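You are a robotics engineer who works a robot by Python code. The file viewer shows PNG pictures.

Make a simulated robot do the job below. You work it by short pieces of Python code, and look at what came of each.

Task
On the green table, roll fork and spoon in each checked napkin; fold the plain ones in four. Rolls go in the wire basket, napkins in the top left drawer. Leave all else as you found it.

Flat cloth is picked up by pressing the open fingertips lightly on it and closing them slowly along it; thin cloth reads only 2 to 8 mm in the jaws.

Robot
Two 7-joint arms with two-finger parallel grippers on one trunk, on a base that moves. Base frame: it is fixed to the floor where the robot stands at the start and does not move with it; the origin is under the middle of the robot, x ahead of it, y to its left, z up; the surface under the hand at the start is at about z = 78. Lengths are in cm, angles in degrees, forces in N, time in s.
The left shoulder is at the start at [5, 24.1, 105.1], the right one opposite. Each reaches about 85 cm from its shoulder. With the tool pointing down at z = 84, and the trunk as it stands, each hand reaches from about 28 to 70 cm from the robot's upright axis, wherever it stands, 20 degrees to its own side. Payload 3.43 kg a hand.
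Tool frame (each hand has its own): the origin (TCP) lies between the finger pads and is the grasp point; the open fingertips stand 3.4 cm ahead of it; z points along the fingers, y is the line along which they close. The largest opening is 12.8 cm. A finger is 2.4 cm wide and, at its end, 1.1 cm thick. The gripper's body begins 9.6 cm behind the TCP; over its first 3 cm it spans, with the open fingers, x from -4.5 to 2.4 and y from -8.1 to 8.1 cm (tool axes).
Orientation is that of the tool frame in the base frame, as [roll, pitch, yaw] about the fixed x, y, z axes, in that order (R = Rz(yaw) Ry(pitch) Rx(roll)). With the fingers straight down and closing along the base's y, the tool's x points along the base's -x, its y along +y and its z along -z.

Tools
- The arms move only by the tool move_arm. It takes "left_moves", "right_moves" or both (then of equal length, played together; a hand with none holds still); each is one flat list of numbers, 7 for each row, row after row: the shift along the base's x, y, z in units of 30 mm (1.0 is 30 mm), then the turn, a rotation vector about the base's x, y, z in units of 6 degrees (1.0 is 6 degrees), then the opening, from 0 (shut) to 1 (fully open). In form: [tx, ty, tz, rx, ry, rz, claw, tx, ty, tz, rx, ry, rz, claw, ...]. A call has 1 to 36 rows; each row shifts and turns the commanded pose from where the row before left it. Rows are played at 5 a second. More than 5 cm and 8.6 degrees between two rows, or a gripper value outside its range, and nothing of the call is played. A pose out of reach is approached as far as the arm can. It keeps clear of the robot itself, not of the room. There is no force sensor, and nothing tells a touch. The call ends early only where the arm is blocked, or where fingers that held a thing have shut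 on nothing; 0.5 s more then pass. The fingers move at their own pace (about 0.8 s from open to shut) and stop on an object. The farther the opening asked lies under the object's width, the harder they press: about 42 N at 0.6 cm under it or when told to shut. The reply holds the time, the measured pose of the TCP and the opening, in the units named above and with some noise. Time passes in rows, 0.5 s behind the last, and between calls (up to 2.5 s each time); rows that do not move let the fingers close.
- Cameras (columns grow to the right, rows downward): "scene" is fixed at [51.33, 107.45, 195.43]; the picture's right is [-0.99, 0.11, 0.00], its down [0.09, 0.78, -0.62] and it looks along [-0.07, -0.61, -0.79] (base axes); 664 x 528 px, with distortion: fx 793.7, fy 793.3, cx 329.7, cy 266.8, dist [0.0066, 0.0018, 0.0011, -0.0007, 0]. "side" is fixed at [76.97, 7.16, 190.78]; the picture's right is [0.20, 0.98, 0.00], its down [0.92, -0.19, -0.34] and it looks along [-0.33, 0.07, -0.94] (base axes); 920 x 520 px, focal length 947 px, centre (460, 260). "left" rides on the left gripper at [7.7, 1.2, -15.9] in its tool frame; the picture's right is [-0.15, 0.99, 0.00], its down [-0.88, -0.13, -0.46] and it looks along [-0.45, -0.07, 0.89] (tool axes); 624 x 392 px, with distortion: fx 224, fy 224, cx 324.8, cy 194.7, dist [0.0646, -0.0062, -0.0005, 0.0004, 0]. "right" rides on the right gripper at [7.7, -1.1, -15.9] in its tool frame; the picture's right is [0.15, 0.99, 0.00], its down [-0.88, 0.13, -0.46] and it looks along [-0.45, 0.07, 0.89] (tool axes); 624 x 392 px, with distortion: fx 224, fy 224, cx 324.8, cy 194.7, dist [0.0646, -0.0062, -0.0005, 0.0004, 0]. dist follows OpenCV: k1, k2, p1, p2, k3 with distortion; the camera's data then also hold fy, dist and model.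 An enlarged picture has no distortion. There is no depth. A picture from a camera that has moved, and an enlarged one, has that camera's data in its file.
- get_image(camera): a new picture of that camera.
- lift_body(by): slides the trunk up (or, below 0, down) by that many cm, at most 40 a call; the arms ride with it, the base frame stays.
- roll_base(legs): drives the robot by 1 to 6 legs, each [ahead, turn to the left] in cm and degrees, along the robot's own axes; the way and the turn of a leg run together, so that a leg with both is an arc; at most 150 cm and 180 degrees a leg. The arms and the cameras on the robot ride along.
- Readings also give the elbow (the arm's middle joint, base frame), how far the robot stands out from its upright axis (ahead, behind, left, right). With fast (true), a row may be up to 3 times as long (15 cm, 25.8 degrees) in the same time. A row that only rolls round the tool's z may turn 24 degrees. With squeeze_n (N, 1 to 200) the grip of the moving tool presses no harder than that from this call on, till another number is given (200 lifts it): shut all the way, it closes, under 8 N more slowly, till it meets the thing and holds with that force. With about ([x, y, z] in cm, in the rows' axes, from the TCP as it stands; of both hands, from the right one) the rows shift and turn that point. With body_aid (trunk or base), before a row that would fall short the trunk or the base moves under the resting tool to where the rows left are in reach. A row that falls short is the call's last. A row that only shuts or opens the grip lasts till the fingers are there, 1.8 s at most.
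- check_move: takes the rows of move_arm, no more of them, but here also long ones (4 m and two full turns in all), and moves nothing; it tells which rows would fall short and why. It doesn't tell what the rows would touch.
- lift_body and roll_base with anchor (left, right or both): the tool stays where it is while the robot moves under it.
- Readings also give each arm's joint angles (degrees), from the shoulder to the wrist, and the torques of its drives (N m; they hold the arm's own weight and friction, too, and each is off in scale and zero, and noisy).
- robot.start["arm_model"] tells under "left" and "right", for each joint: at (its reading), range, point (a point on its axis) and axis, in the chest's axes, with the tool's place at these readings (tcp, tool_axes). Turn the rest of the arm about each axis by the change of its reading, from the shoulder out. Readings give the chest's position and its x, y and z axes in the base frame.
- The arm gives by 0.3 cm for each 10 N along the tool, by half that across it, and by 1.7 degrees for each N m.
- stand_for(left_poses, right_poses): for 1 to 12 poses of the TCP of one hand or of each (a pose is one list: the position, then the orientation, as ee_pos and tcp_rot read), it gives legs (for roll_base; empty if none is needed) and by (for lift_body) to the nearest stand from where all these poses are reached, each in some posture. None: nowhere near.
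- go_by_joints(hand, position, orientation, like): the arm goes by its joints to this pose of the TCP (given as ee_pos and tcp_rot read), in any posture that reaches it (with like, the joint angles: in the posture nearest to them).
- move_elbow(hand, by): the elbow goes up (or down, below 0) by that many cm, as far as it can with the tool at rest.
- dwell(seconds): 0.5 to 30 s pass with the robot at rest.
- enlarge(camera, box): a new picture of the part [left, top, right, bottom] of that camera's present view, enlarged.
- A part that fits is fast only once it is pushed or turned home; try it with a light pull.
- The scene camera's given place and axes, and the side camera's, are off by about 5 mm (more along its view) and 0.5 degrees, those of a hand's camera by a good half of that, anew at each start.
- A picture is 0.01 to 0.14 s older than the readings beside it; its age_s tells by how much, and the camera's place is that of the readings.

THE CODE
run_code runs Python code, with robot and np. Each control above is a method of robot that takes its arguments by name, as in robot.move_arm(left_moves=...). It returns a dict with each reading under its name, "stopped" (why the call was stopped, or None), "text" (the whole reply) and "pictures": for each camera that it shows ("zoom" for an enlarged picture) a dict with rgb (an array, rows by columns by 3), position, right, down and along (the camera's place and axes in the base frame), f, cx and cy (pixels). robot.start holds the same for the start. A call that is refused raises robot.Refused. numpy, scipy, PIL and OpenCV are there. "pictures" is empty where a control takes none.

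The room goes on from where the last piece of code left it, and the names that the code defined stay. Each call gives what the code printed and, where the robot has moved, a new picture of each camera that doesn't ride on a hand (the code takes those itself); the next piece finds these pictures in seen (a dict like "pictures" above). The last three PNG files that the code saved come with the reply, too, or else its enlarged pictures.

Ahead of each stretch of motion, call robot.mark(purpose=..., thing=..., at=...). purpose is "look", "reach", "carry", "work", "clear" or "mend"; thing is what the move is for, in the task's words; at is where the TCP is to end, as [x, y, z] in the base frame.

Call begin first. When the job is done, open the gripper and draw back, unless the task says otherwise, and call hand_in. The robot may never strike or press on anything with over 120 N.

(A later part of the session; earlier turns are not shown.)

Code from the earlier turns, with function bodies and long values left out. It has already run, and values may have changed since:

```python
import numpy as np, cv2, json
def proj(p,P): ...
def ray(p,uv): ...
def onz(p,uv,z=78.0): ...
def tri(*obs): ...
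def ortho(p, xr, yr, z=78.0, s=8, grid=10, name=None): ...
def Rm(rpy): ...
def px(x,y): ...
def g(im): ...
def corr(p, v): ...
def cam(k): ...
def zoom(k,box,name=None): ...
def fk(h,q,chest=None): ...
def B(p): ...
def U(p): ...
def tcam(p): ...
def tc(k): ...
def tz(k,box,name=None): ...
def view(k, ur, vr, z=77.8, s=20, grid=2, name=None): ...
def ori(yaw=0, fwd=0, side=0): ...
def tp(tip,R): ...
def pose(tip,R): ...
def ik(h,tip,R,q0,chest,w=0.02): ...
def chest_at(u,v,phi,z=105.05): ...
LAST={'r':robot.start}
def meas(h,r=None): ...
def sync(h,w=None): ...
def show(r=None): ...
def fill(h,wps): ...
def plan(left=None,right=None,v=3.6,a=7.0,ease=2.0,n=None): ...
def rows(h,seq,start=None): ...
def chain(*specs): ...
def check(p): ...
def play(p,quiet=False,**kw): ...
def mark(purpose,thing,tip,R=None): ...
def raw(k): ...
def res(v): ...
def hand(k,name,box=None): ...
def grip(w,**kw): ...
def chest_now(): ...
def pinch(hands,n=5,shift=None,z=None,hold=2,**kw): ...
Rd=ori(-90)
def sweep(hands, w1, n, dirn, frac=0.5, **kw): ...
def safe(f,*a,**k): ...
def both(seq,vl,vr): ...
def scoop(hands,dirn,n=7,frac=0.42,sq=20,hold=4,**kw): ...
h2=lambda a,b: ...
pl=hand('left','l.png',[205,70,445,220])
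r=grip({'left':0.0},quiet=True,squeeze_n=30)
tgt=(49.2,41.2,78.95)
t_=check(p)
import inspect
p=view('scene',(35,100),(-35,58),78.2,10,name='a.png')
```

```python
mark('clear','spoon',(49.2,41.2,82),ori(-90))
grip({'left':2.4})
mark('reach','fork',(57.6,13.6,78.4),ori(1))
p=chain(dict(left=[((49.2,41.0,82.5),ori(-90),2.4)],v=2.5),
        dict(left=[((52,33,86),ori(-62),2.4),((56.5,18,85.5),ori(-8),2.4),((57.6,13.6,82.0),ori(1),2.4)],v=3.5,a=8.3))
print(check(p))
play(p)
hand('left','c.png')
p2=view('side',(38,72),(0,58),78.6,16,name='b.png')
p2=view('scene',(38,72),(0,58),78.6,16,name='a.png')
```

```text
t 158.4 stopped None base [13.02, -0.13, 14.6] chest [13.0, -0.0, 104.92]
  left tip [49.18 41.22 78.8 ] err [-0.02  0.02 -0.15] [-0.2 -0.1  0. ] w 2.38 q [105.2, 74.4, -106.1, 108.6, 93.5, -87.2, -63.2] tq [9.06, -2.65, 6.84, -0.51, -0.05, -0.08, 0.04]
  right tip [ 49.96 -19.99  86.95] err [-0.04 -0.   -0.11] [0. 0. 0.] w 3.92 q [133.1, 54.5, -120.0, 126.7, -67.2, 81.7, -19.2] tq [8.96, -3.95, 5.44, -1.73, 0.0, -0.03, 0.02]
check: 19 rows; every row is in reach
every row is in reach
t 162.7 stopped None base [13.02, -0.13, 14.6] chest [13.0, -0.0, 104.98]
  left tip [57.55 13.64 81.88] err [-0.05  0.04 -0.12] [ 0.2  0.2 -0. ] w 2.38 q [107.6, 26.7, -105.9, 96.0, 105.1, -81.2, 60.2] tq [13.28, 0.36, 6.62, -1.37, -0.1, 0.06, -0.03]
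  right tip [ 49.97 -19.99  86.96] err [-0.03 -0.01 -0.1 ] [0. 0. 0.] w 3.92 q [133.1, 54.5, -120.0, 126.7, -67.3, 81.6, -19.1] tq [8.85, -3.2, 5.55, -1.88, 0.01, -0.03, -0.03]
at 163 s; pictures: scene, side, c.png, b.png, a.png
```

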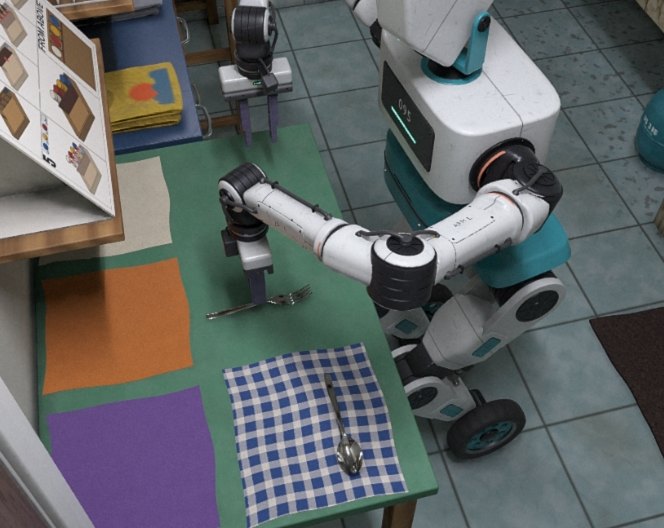

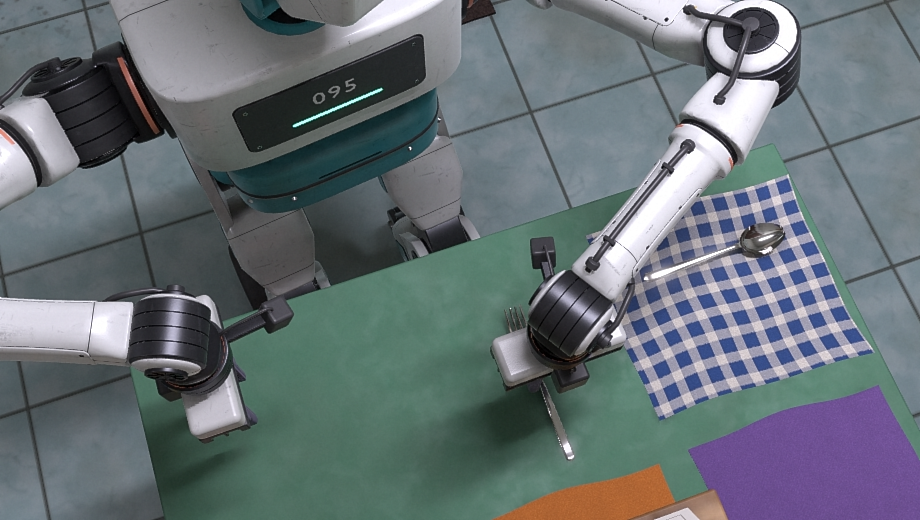

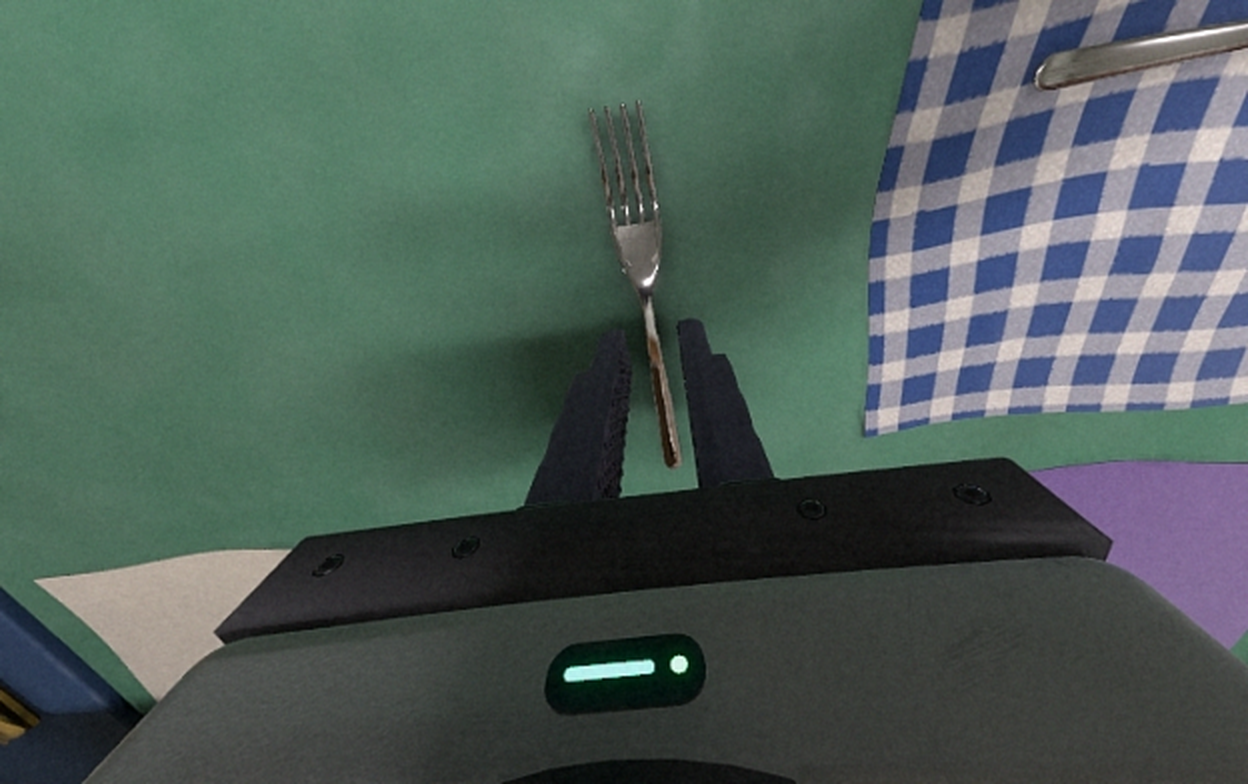

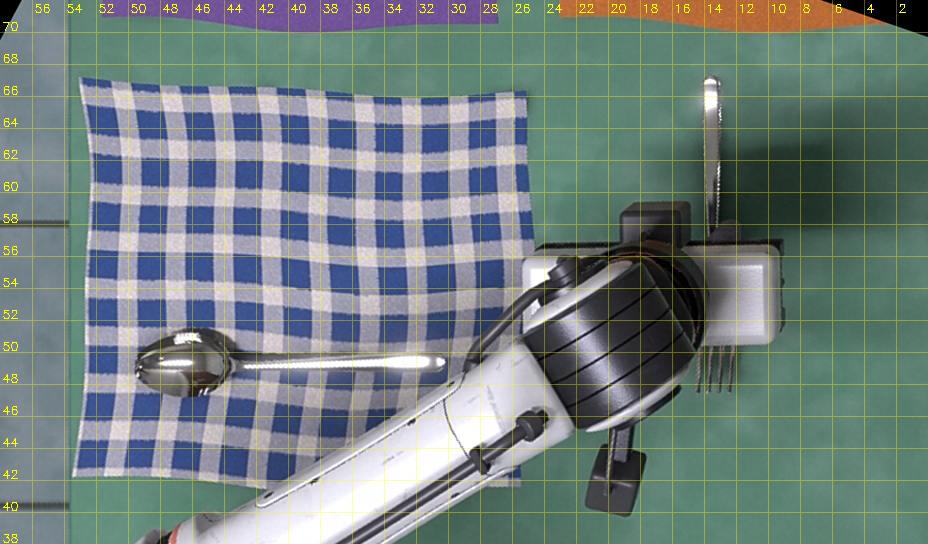

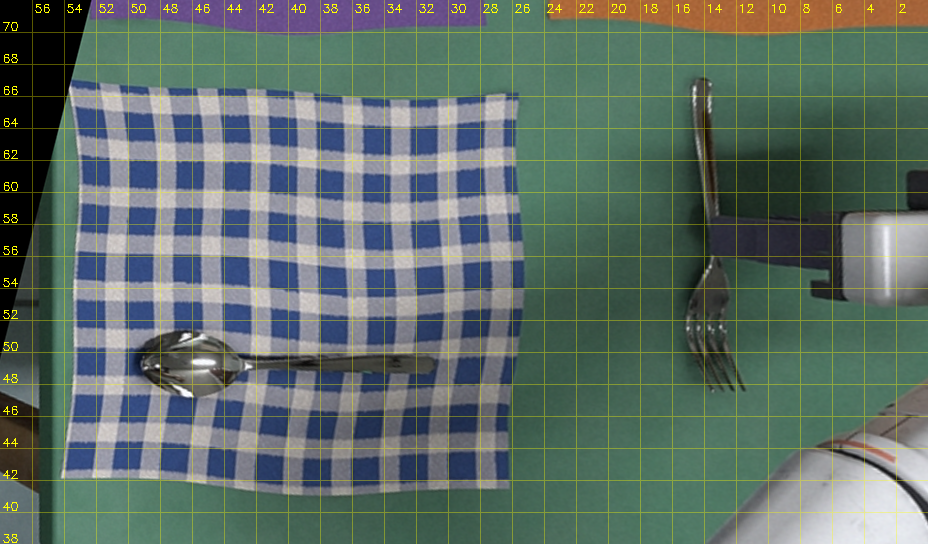

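```python
p=chain(dict(left=[((57.6,13.6,78.4),ori(1),2.4)],v=1.8))
play(p,quiet=True)
grip({'left':0},squeeze_n=25)
mark('carry','fork',(49.3,40.3,79.7),ori(-90))
p=chain(dict(left=[((57.4,14,82.5),ori(0),0)],v=2.0),
        dict(left=[((55.5,20,85),ori(-20),0),((50.5,36,84.5),ori(-80),0),((49.3,40.3,81.6),ori(-90),0)],v=3.0,a=8))
play(p)
hand('left','c.png')
tz('scene',(280,370,420,500),'a.png')
```

```text
t 165.1 stopped None base [13.02, -0.13, 14.6] chest [13.0, -0.0, 104.98]
  left tip [57.53 13.64 78.29] err [-0.07  0.04 -0.11] [0.2 0.  0. ] w 0.65 q [104.0, 26.6, -107.5, 96.8, 101.3, -77.9, 61.2] tq [13.46, -0.48, 6.54, -1.55, -0.03, -0.14, 0.03]
  right tip [ 49.96 -19.99  86.95] err [-0.04 -0.   -0.11] [0. 0. 0.] w 3.92 q [133.1, 54.6, -120.0, 126.7, -67.3, 81.6, -19.1] tq [8.83, -3.57, 5.43, -1.83, 0.0, 0.0, -0.02]
t 169.4 stopped None base [13.02, -0.13, 14.6] chest [13.0, -0.0, 105.04]
  left tip [49.21 40.3  81.47] err [-0.09  0.   -0.13] [0.2 0.1 0.1] w 0.65 q [106.4, 73.2, -102.8, 109.2, 95.2, -91.4, -61.1] tq [8.9, -3.2, 6.78, -1.17, -0.07, 0.05, -0.04]
  right tip [ 49.97 -19.99  86.96] err [-0.03 -0.01 -0.1 ] [0. 0. 0.] w 3.92 q [133.0, 54.6, -120.1, 126.7, -67.3, 81.6, -19.1] tq [9.01, -4.14, 5.52, -1.84, 0.0, 0.01, -0.02]
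at 169 s; pictures: scene, side, c.png, a.png
```

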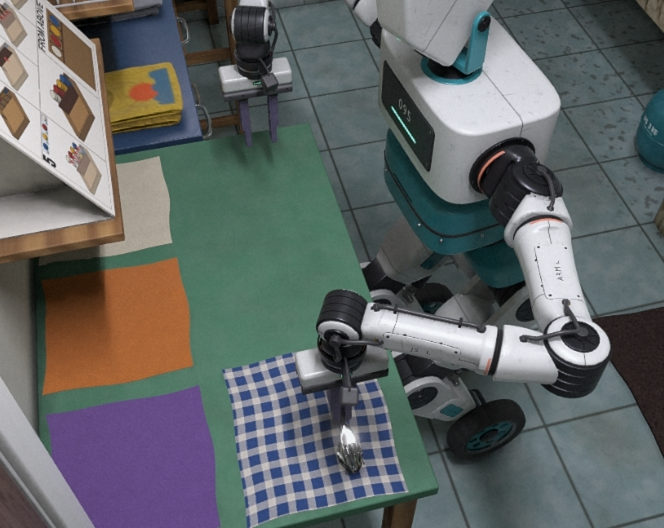

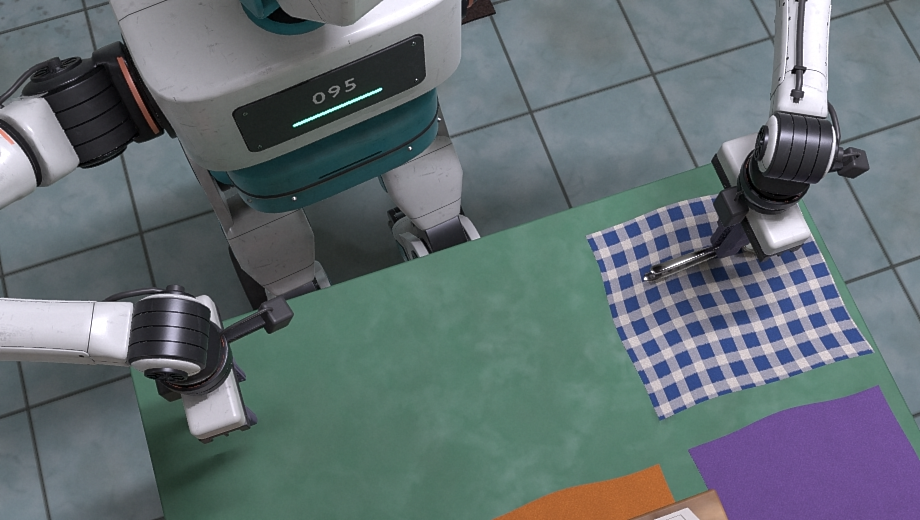

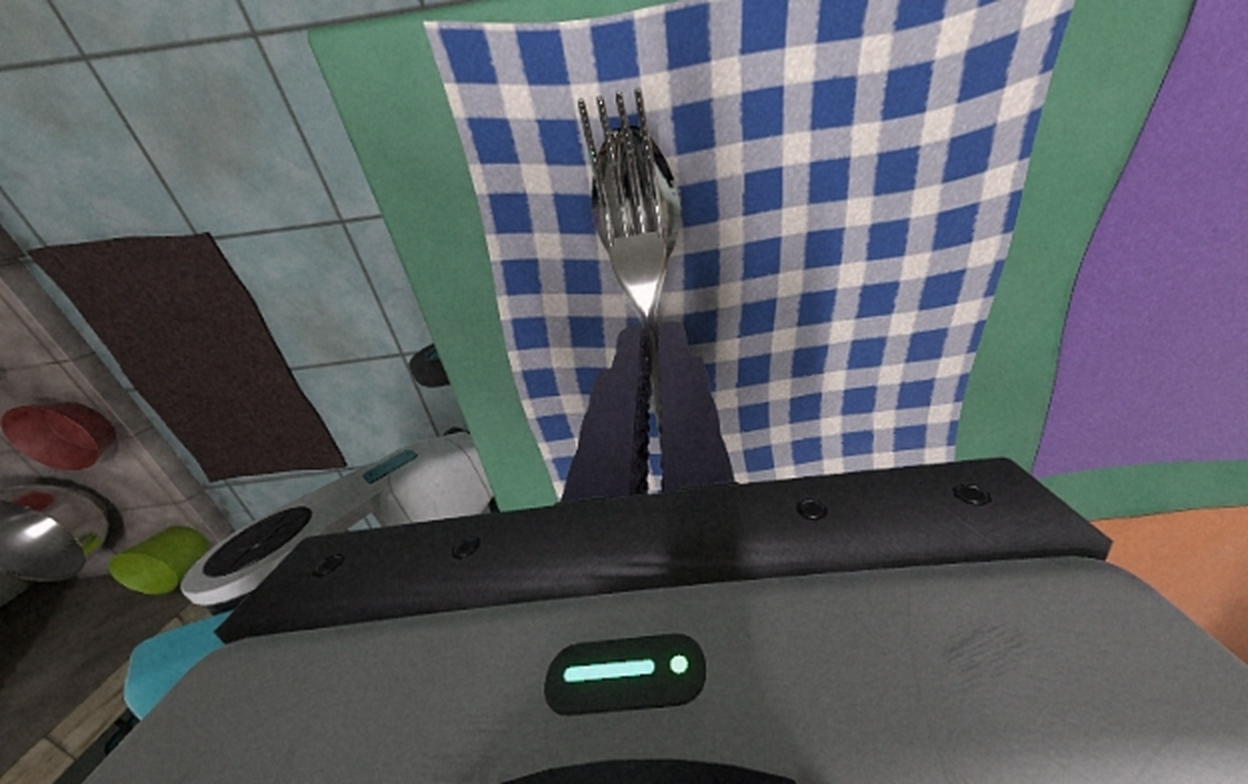

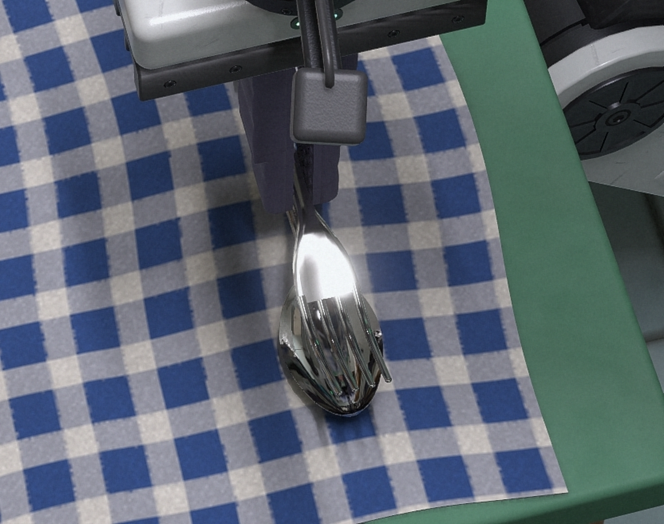

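```python
p=chain(dict(left=[((49.35,40.25,79.7),ori(-90),0)],v=1.0))
play(p,quiet=True)
mark('clear','fork',(49.35,40.25,83),ori(-90))
grip({'left':2.2})
mark('reach','blue checked napkin',(54,27.6,77.95),ori(-90))
p=chain(dict(left=[((49.35,40.0,83),ori(-90),2.2)],v=1.8),
        dict(left=[((52,33,84.5),ori(-90),8),((54,27.6,82.5),ori(-90),12),((54,27.4,80.0),ori(-90),12)],v=2.6))
play(p)
hand('left','c.png')
tz('scene',(220,320,420,500),'a.png')
```

```text
t 171.3 stopped None base [13.02, -0.13, 14.6] chest [13.0, -0.0, 105.04]
  left tip [49.29 40.29 79.59] err [-0.06  0.04 -0.11] [0.2 0.1 0.1] w 2.23 q [104.1, 73.3, -103.6, 109.3, 93.6, -88.8, -61.1] tq [9.3, -2.26, 6.76, -0.77, -0.06, -0.08, -0.01]
  right tip [ 49.96 -19.99  86.95] err [-0.04 -0.   -0.11] [0. 0. 0.] w 3.92 q [133.0, 54.6, -120.1, 126.7, -67.3, 81.6, -19.1] tq [8.85, -3.6, 5.51, -1.88, 0.0, -0.01, -0.02]
t 174.3 stopped None base [13.02, -0.13, 14.6] chest [13.0, 0.0, 104.93]
  left tip [53.92 27.4  79.92] err [-0.08 -0.   -0.08] [-0.2  0.1  0.1] w 11.99 q [104.5, 51.9, -104.6, 107.5, 97.7, -84.3, -42.5] tq [11.13, -1.77, 6.55, -0.99, -0.15, 0.07, 0.07]
  right tip [ 49.96 -19.99  86.96] err [-0.04 -0.   -0.1 ] [0. 0. 0.] w 3.92 q [133.1, 54.6, -120.0, 126.7, -67.2, 81.7, -19.2] tq [9.06, -3.26, 5.55, -2.01, 0.0, -0.05, 0.0]
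at 174 s; pictures: scene, side, c.png, a.png
```

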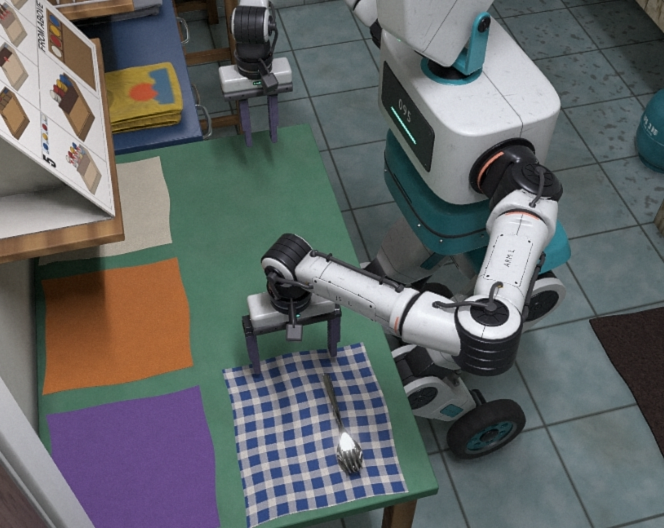

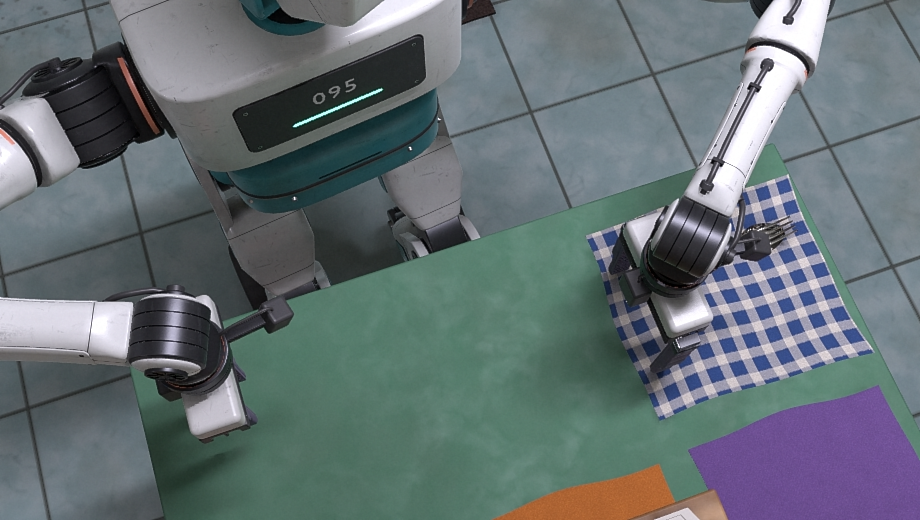

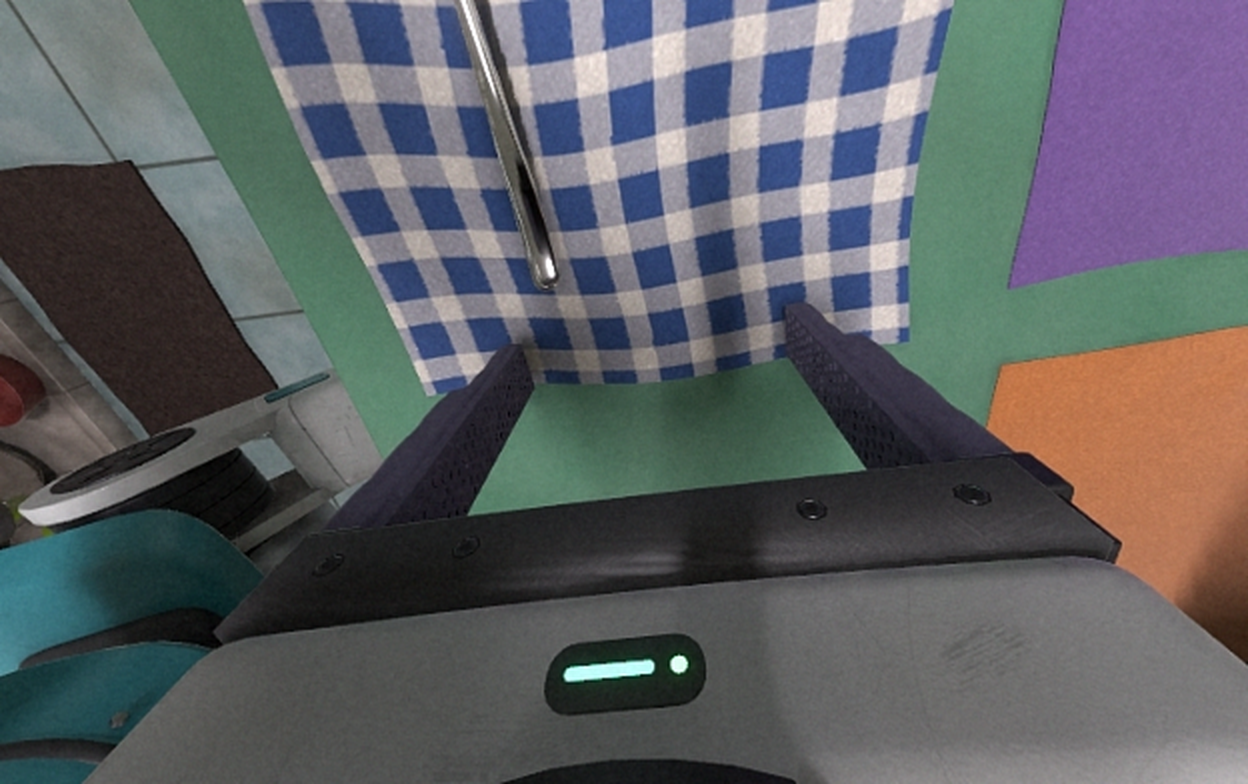

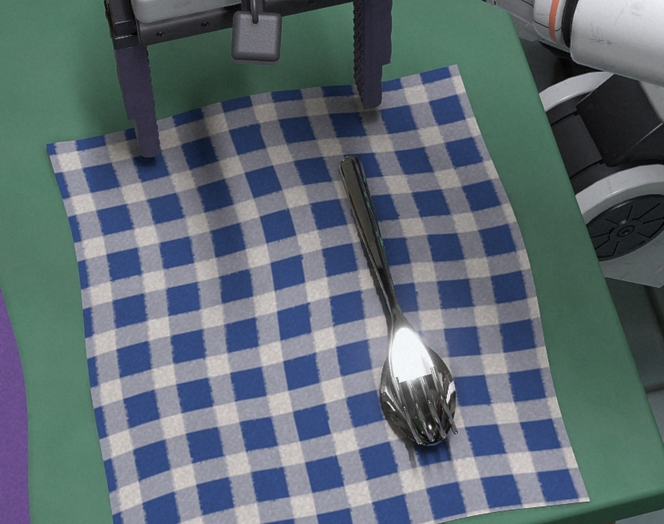

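```python
mark('carry','blue checked napkin',(54,0.6,77.98),ori(-90))
p=chain(dict(left=[((54,27.4,78.5),ori(-90),12)],v=1.0),dict(left=[((54,27.4,77.98),ori(-90),12)],n=2),
        dict(left=[((54,26.4,77.98),ori(-90),12)],n=2),dict(left=[((54,20,77.98),ori(-90),12)],v=1.4))
play(p)
hand('left','c.png')
p2=view('scene',(38,72),(0,58),78.2,16,name='a.png')
```

```text
t 177.6 stopped None base [13.02, -0.13, 14.6] chest [12.99, 0.0, 104.93]
  left tip [53.93 20.04 77.98] err [-0.07  0.04  0.  ] [0.1 0.  0.2] w 11.95 q [101.5, 41.1, -104.2, 108.2, 96.3, -81.2, -31.0] tq [10.63, -0.95, 6.64, 0.08, 0.09, 0.62, -0.11]
  right tip [ 49.96 -19.98  86.97] err [-0.04  0.01 -0.09] [0. 0. 0.] w 3.92 q [133.1, 54.5, -120.0, 126.7, -67.2, 81.7, -19.2] tq [8.76, -3.29, 5.54, -1.88, 0.01, -0.03, 0.0]
at 178 s; pictures: scene, side, c.png, a.png
```

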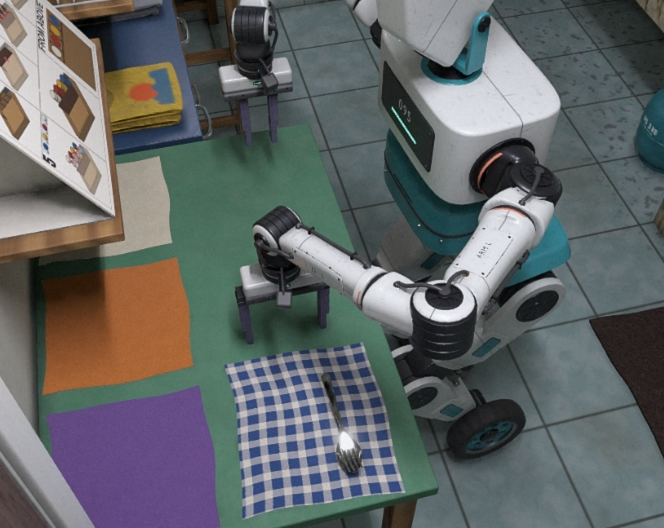

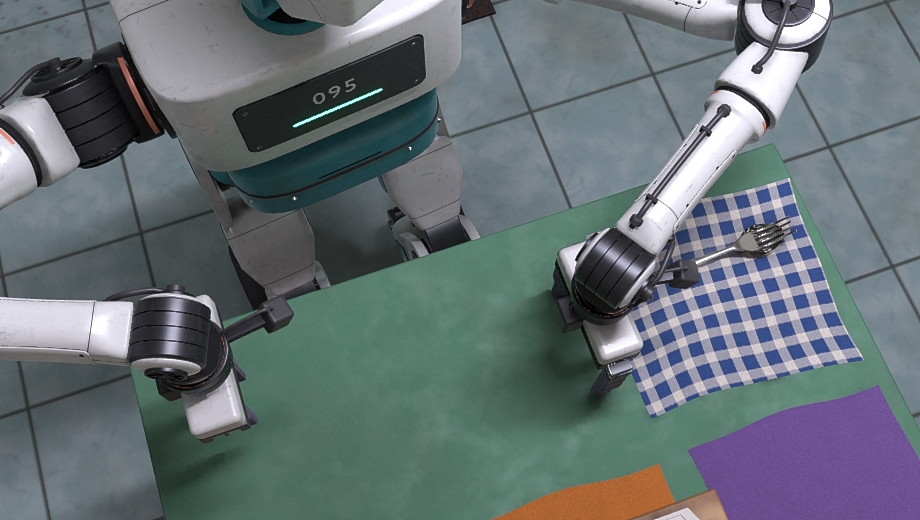

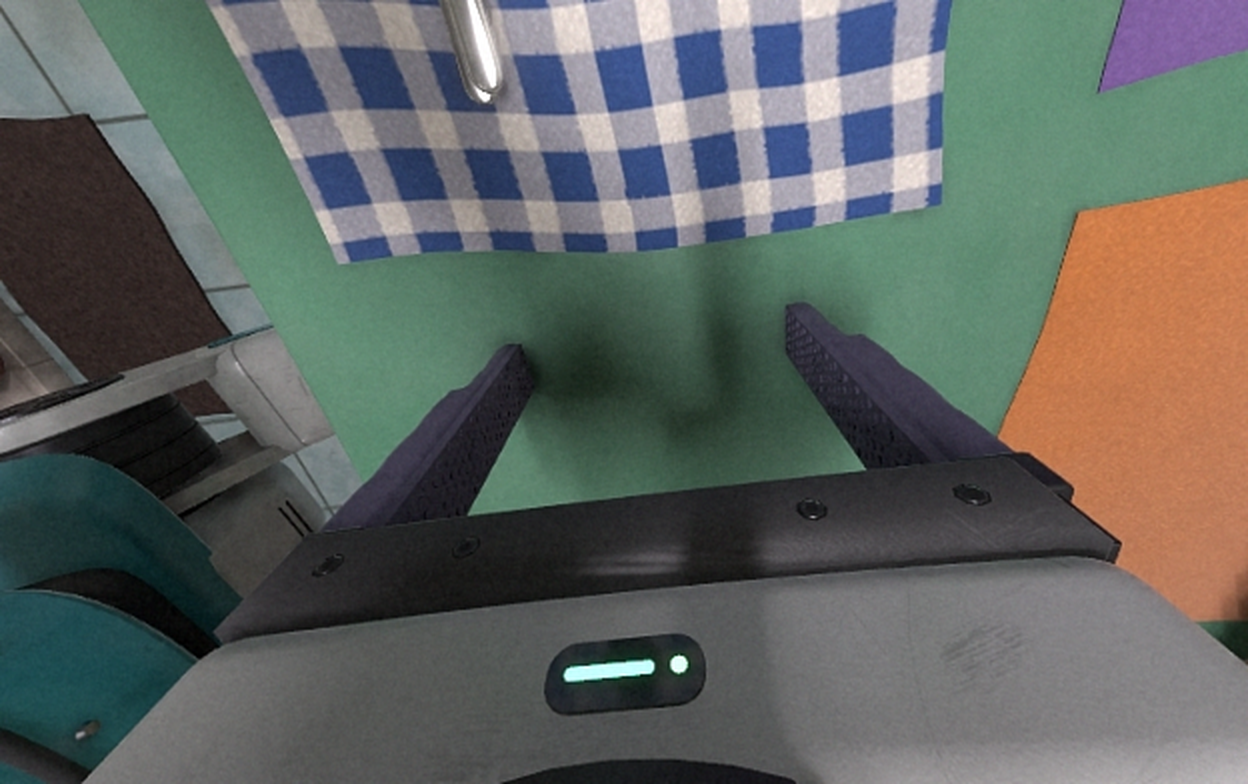

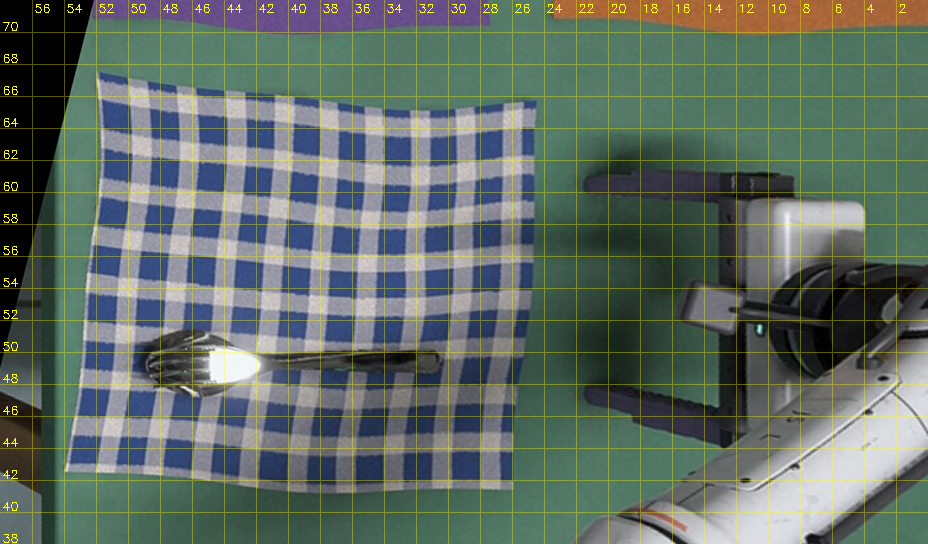

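```python
ph=hand('left','c.png')
o=ortho(ph,(38,70),(14,44),78.15,30,1,'a.png')
```

```text
at 178 s; pictures: c.png, a.png
```

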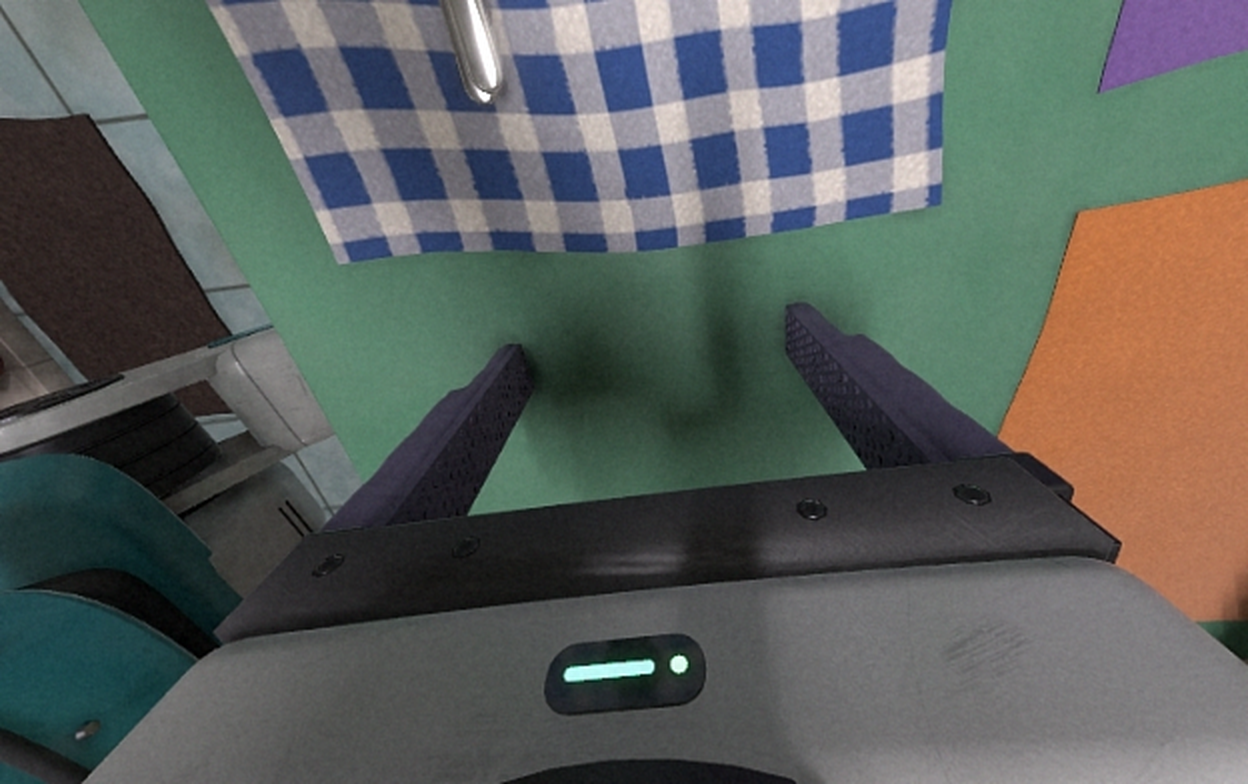

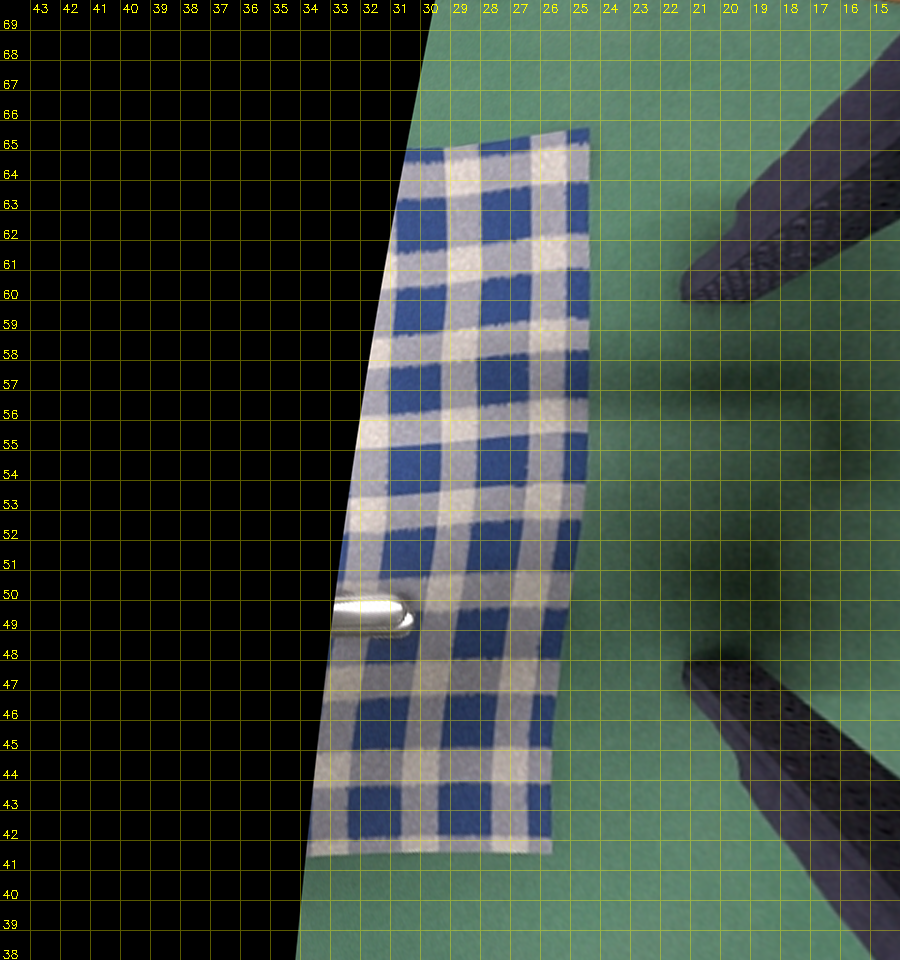

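```python
mark('mend','blue checked napkin',(51.9,26.5,77.9),ori(0))
p=chain(dict(left=[((53.8,20.5,80.2),ori(-84),11)],v=1.5,a=8.3),
        dict(left=[((52.3,25.2,81.3),ori(-12),4.4),((51.9,26.5,79.2),ori(0),4.4)],v=1.5,a=8.3),
        dict(left=[((51.9,26.5,77.9),ori(0),4.4)],n=2))
print(check(p))
play(p)
scoop(['left'],np.array([0,1.,0]))
ph=hand('left','c.png')
tz('scene',(220,320,420,500),'a.png')
```

```text
check: 19 rows; every row is in reach
every row is in reach
t 181.7 stopped None base [13.02, -0.13, 14.6] chest [12.95, -0.04, 104.86]
  left tip [51.83 26.46 78.09] err [-0.07 -0.04  0.19] [-0.  -0.2 -0.1] w 4.39 q [106.2, 52.7, -109.5, 113.1, 96.4, -80.2, 51.3] tq [8.22, -2.38, 4.62, -0.67, -0.22, 0.34, -0.01]
  right tip [ 49.93 -20.01  86.98] err [-0.07 -0.03 -0.08] [0. 0. 0.] w 3.92 q [133.2, 54.6, -119.9, 126.6, -67.1, 81.8, -19.2] tq [8.25, -3.81, 5.28, -1.81, -0.05, -0.1, 0.01]
t 184.0 stopped None base [13.02, -0.13, 14.6] chest [12.97, -0.02, 104.84]
  left tip [51.86 28.34 78.08] err [-0.04 -0.01  0.12] [ 0.2 -0.2  0.2] w 0.18 q [106.2, 55.3, -109.5, 112.5, 96.0, -81.0, 48.7] tq [9.86, -2.33, 5.3, -0.5, -0.19, 0.11, 0.03]
  right tip [ 49.95 -19.99  86.97] err [-0.05 -0.01 -0.09] [0. 0. 0.] w 3.92 q [133.2, 54.6, -119.9, 126.6, -67.0, 81.8, -19.2] tq [8.77, -3.61, 5.58, -1.83, 0.0, -0.01, -0.01]
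at 184 s; pictures: scene, side, c.png, a.png
```

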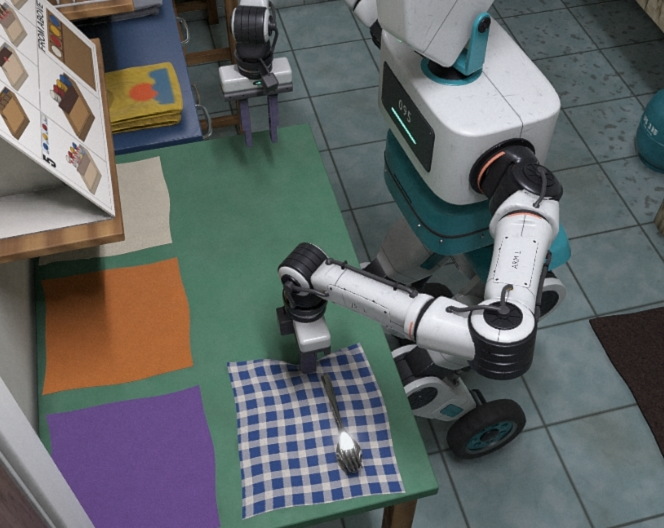

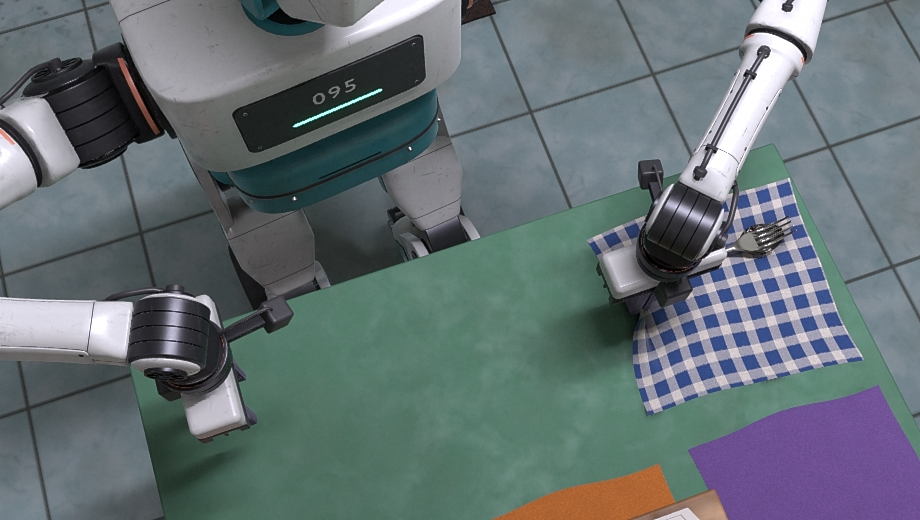

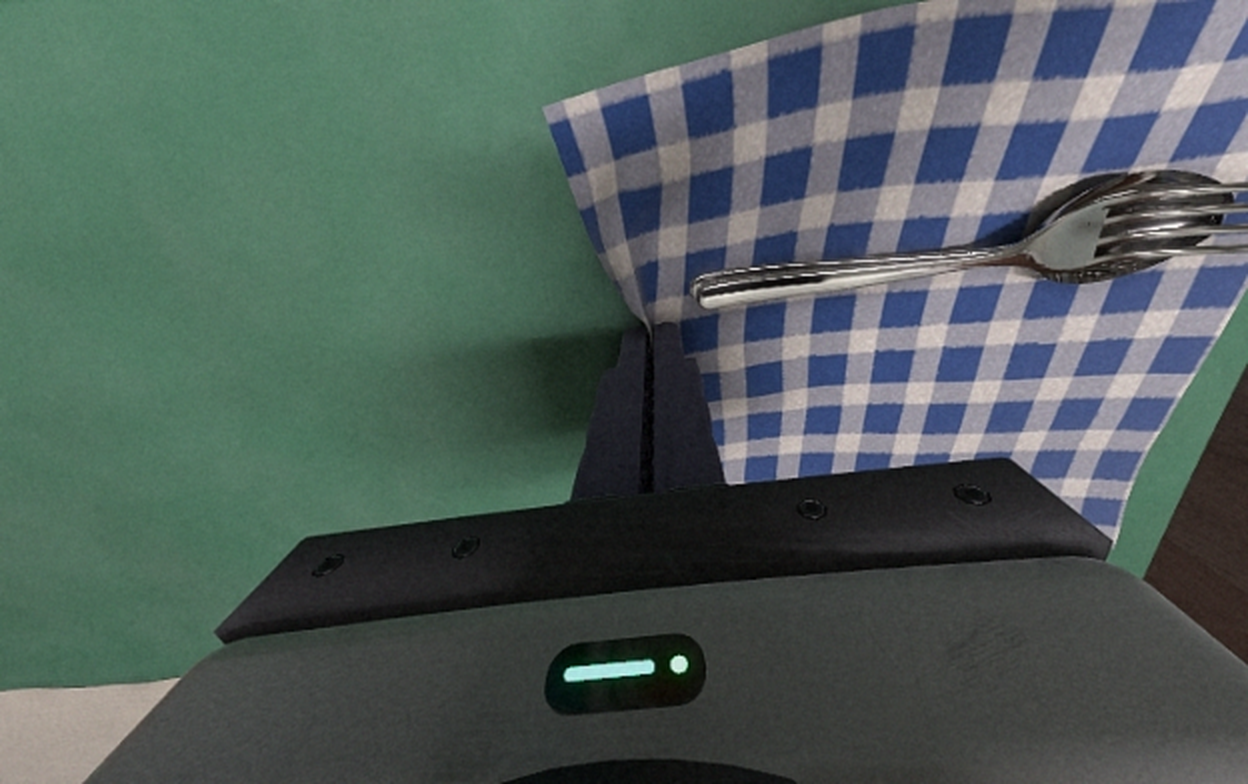

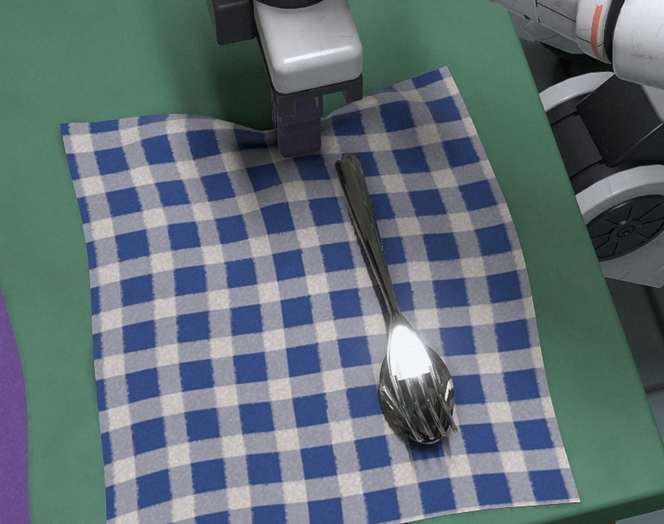

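```python
mark('carry','blue checked napkin',(51.9,1.5,78.45),ori(0))
p=chain(dict(left=[((51.9,27.6,78.45),ori(0),0)],n=2),dict(left=[((51.9,18,78.45),ori(0),0)],v=1.4))
play(p,squeeze_n=25)
ph=hand('left','c.png')
p2=view('scene',(38,72),(0,58),78.2,16,name='a.png')
```

```text
t 186.6 stopped None base [13.02, -0.13, 14.6] chest [13.0, -0.0, 104.92]
  left tip [51.79 17.92 78.33] err [-0.11 -0.08 -0.12] [-0.2  0.  -0.1] w 0.22 q [105.8, 39.2, -108.0, 112.8, 98.5, -78.0, 63.9] tq [11.41, -0.32, 7.1, -0.77, 0.11, 0.24, -0.06]
  right tip [ 49.97 -19.98  86.97] err [-0.03  0.   -0.09] [0. 0. 0.] w 3.92 q [133.2, 54.5, -120.0, 126.6, -67.2, 81.7, -19.2] tq [9.03, -3.24, 5.53, -1.8, 0.01, -0.04, -0.02]
at 187 s; pictures: scene, side, c.png, a.png
```

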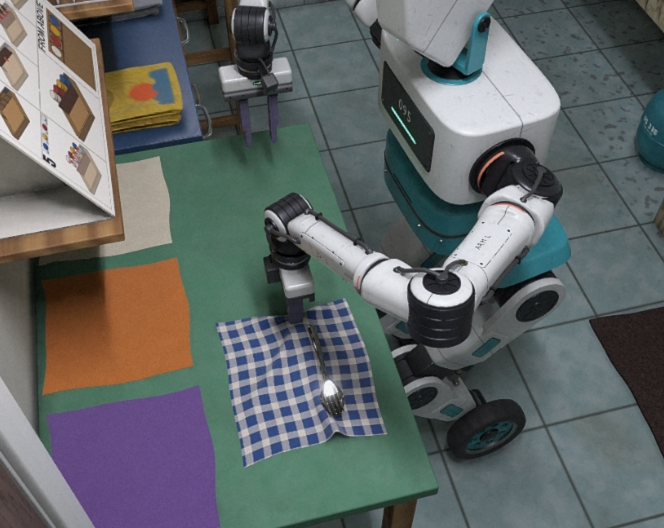

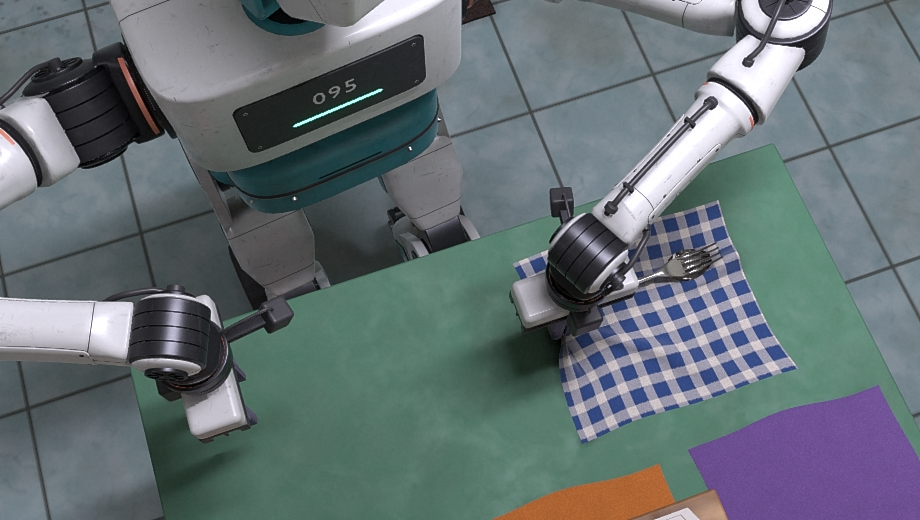

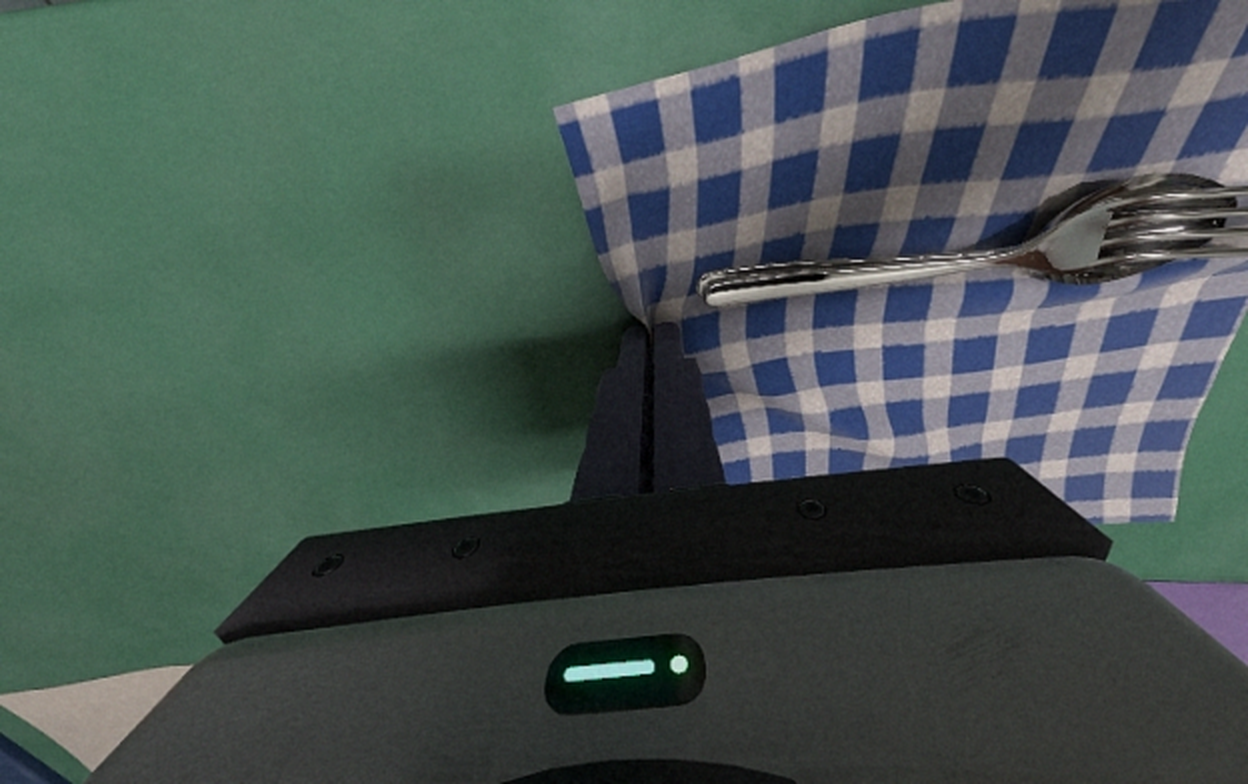

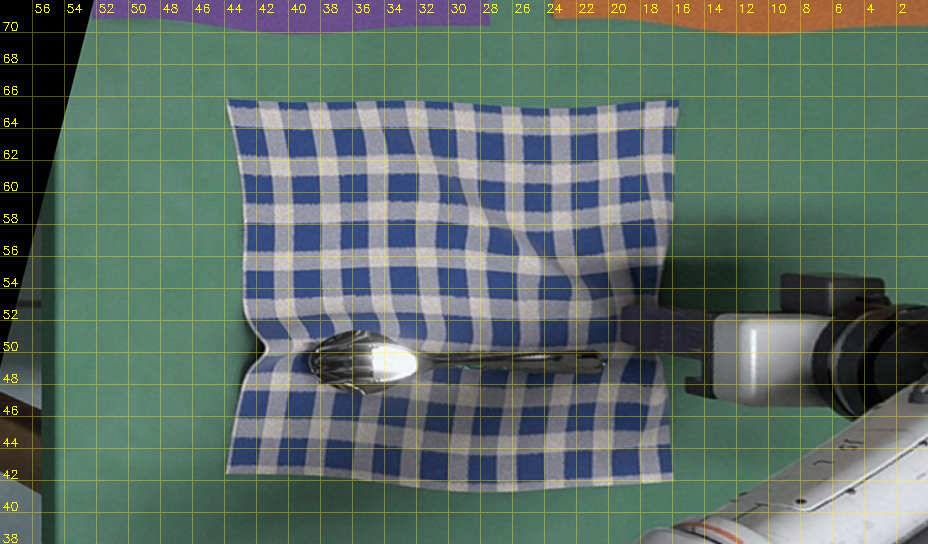

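```python
mark('carry','blue checked napkin',(51.9,4,78.2),ori(0))
p=chain(dict(left=[((51.9,5,78.45),ori(0),0)],v=1.5),dict(left=[((51.9,4,78.25),ori(0),0)],n=1))
play(p,squeeze_n=25)
ph=hand('left','c.png')
p2=view('scene',(38,72),(-10,48),78.2,16,name='a.png')
p2=view('side',(38,72),(-10,48),78.2,16,name='b.png')
```

```text
t 189.5 stopped None base [13.02, -0.13, 14.6] chest [13.0, 0.0, 105.04]
  left tip [51.81  3.94 78.17] err [-0.09 -0.06 -0.08] [-0.2  0.  -0.1] w 0.22 q [102.8, 15.1, -103.7, 102.6, 100.1, -77.3, 78.1] tq [12.22, 0.86, 6.85, -1.13, -0.11, 0.22, -0.02]
  right tip [ 49.96 -19.98  86.96] err [-0.04  0.01 -0.1 ] [0. 0. 0.] w 3.92 q [133.0, 54.5, -120.1, 126.7, -67.3, 81.6, -19.1] tq [8.93, -3.12, 5.6, -1.84, 0.03, -0.03, 0.0]
at 189 s; pictures: scene, side, c.png, a.png, b.png
```

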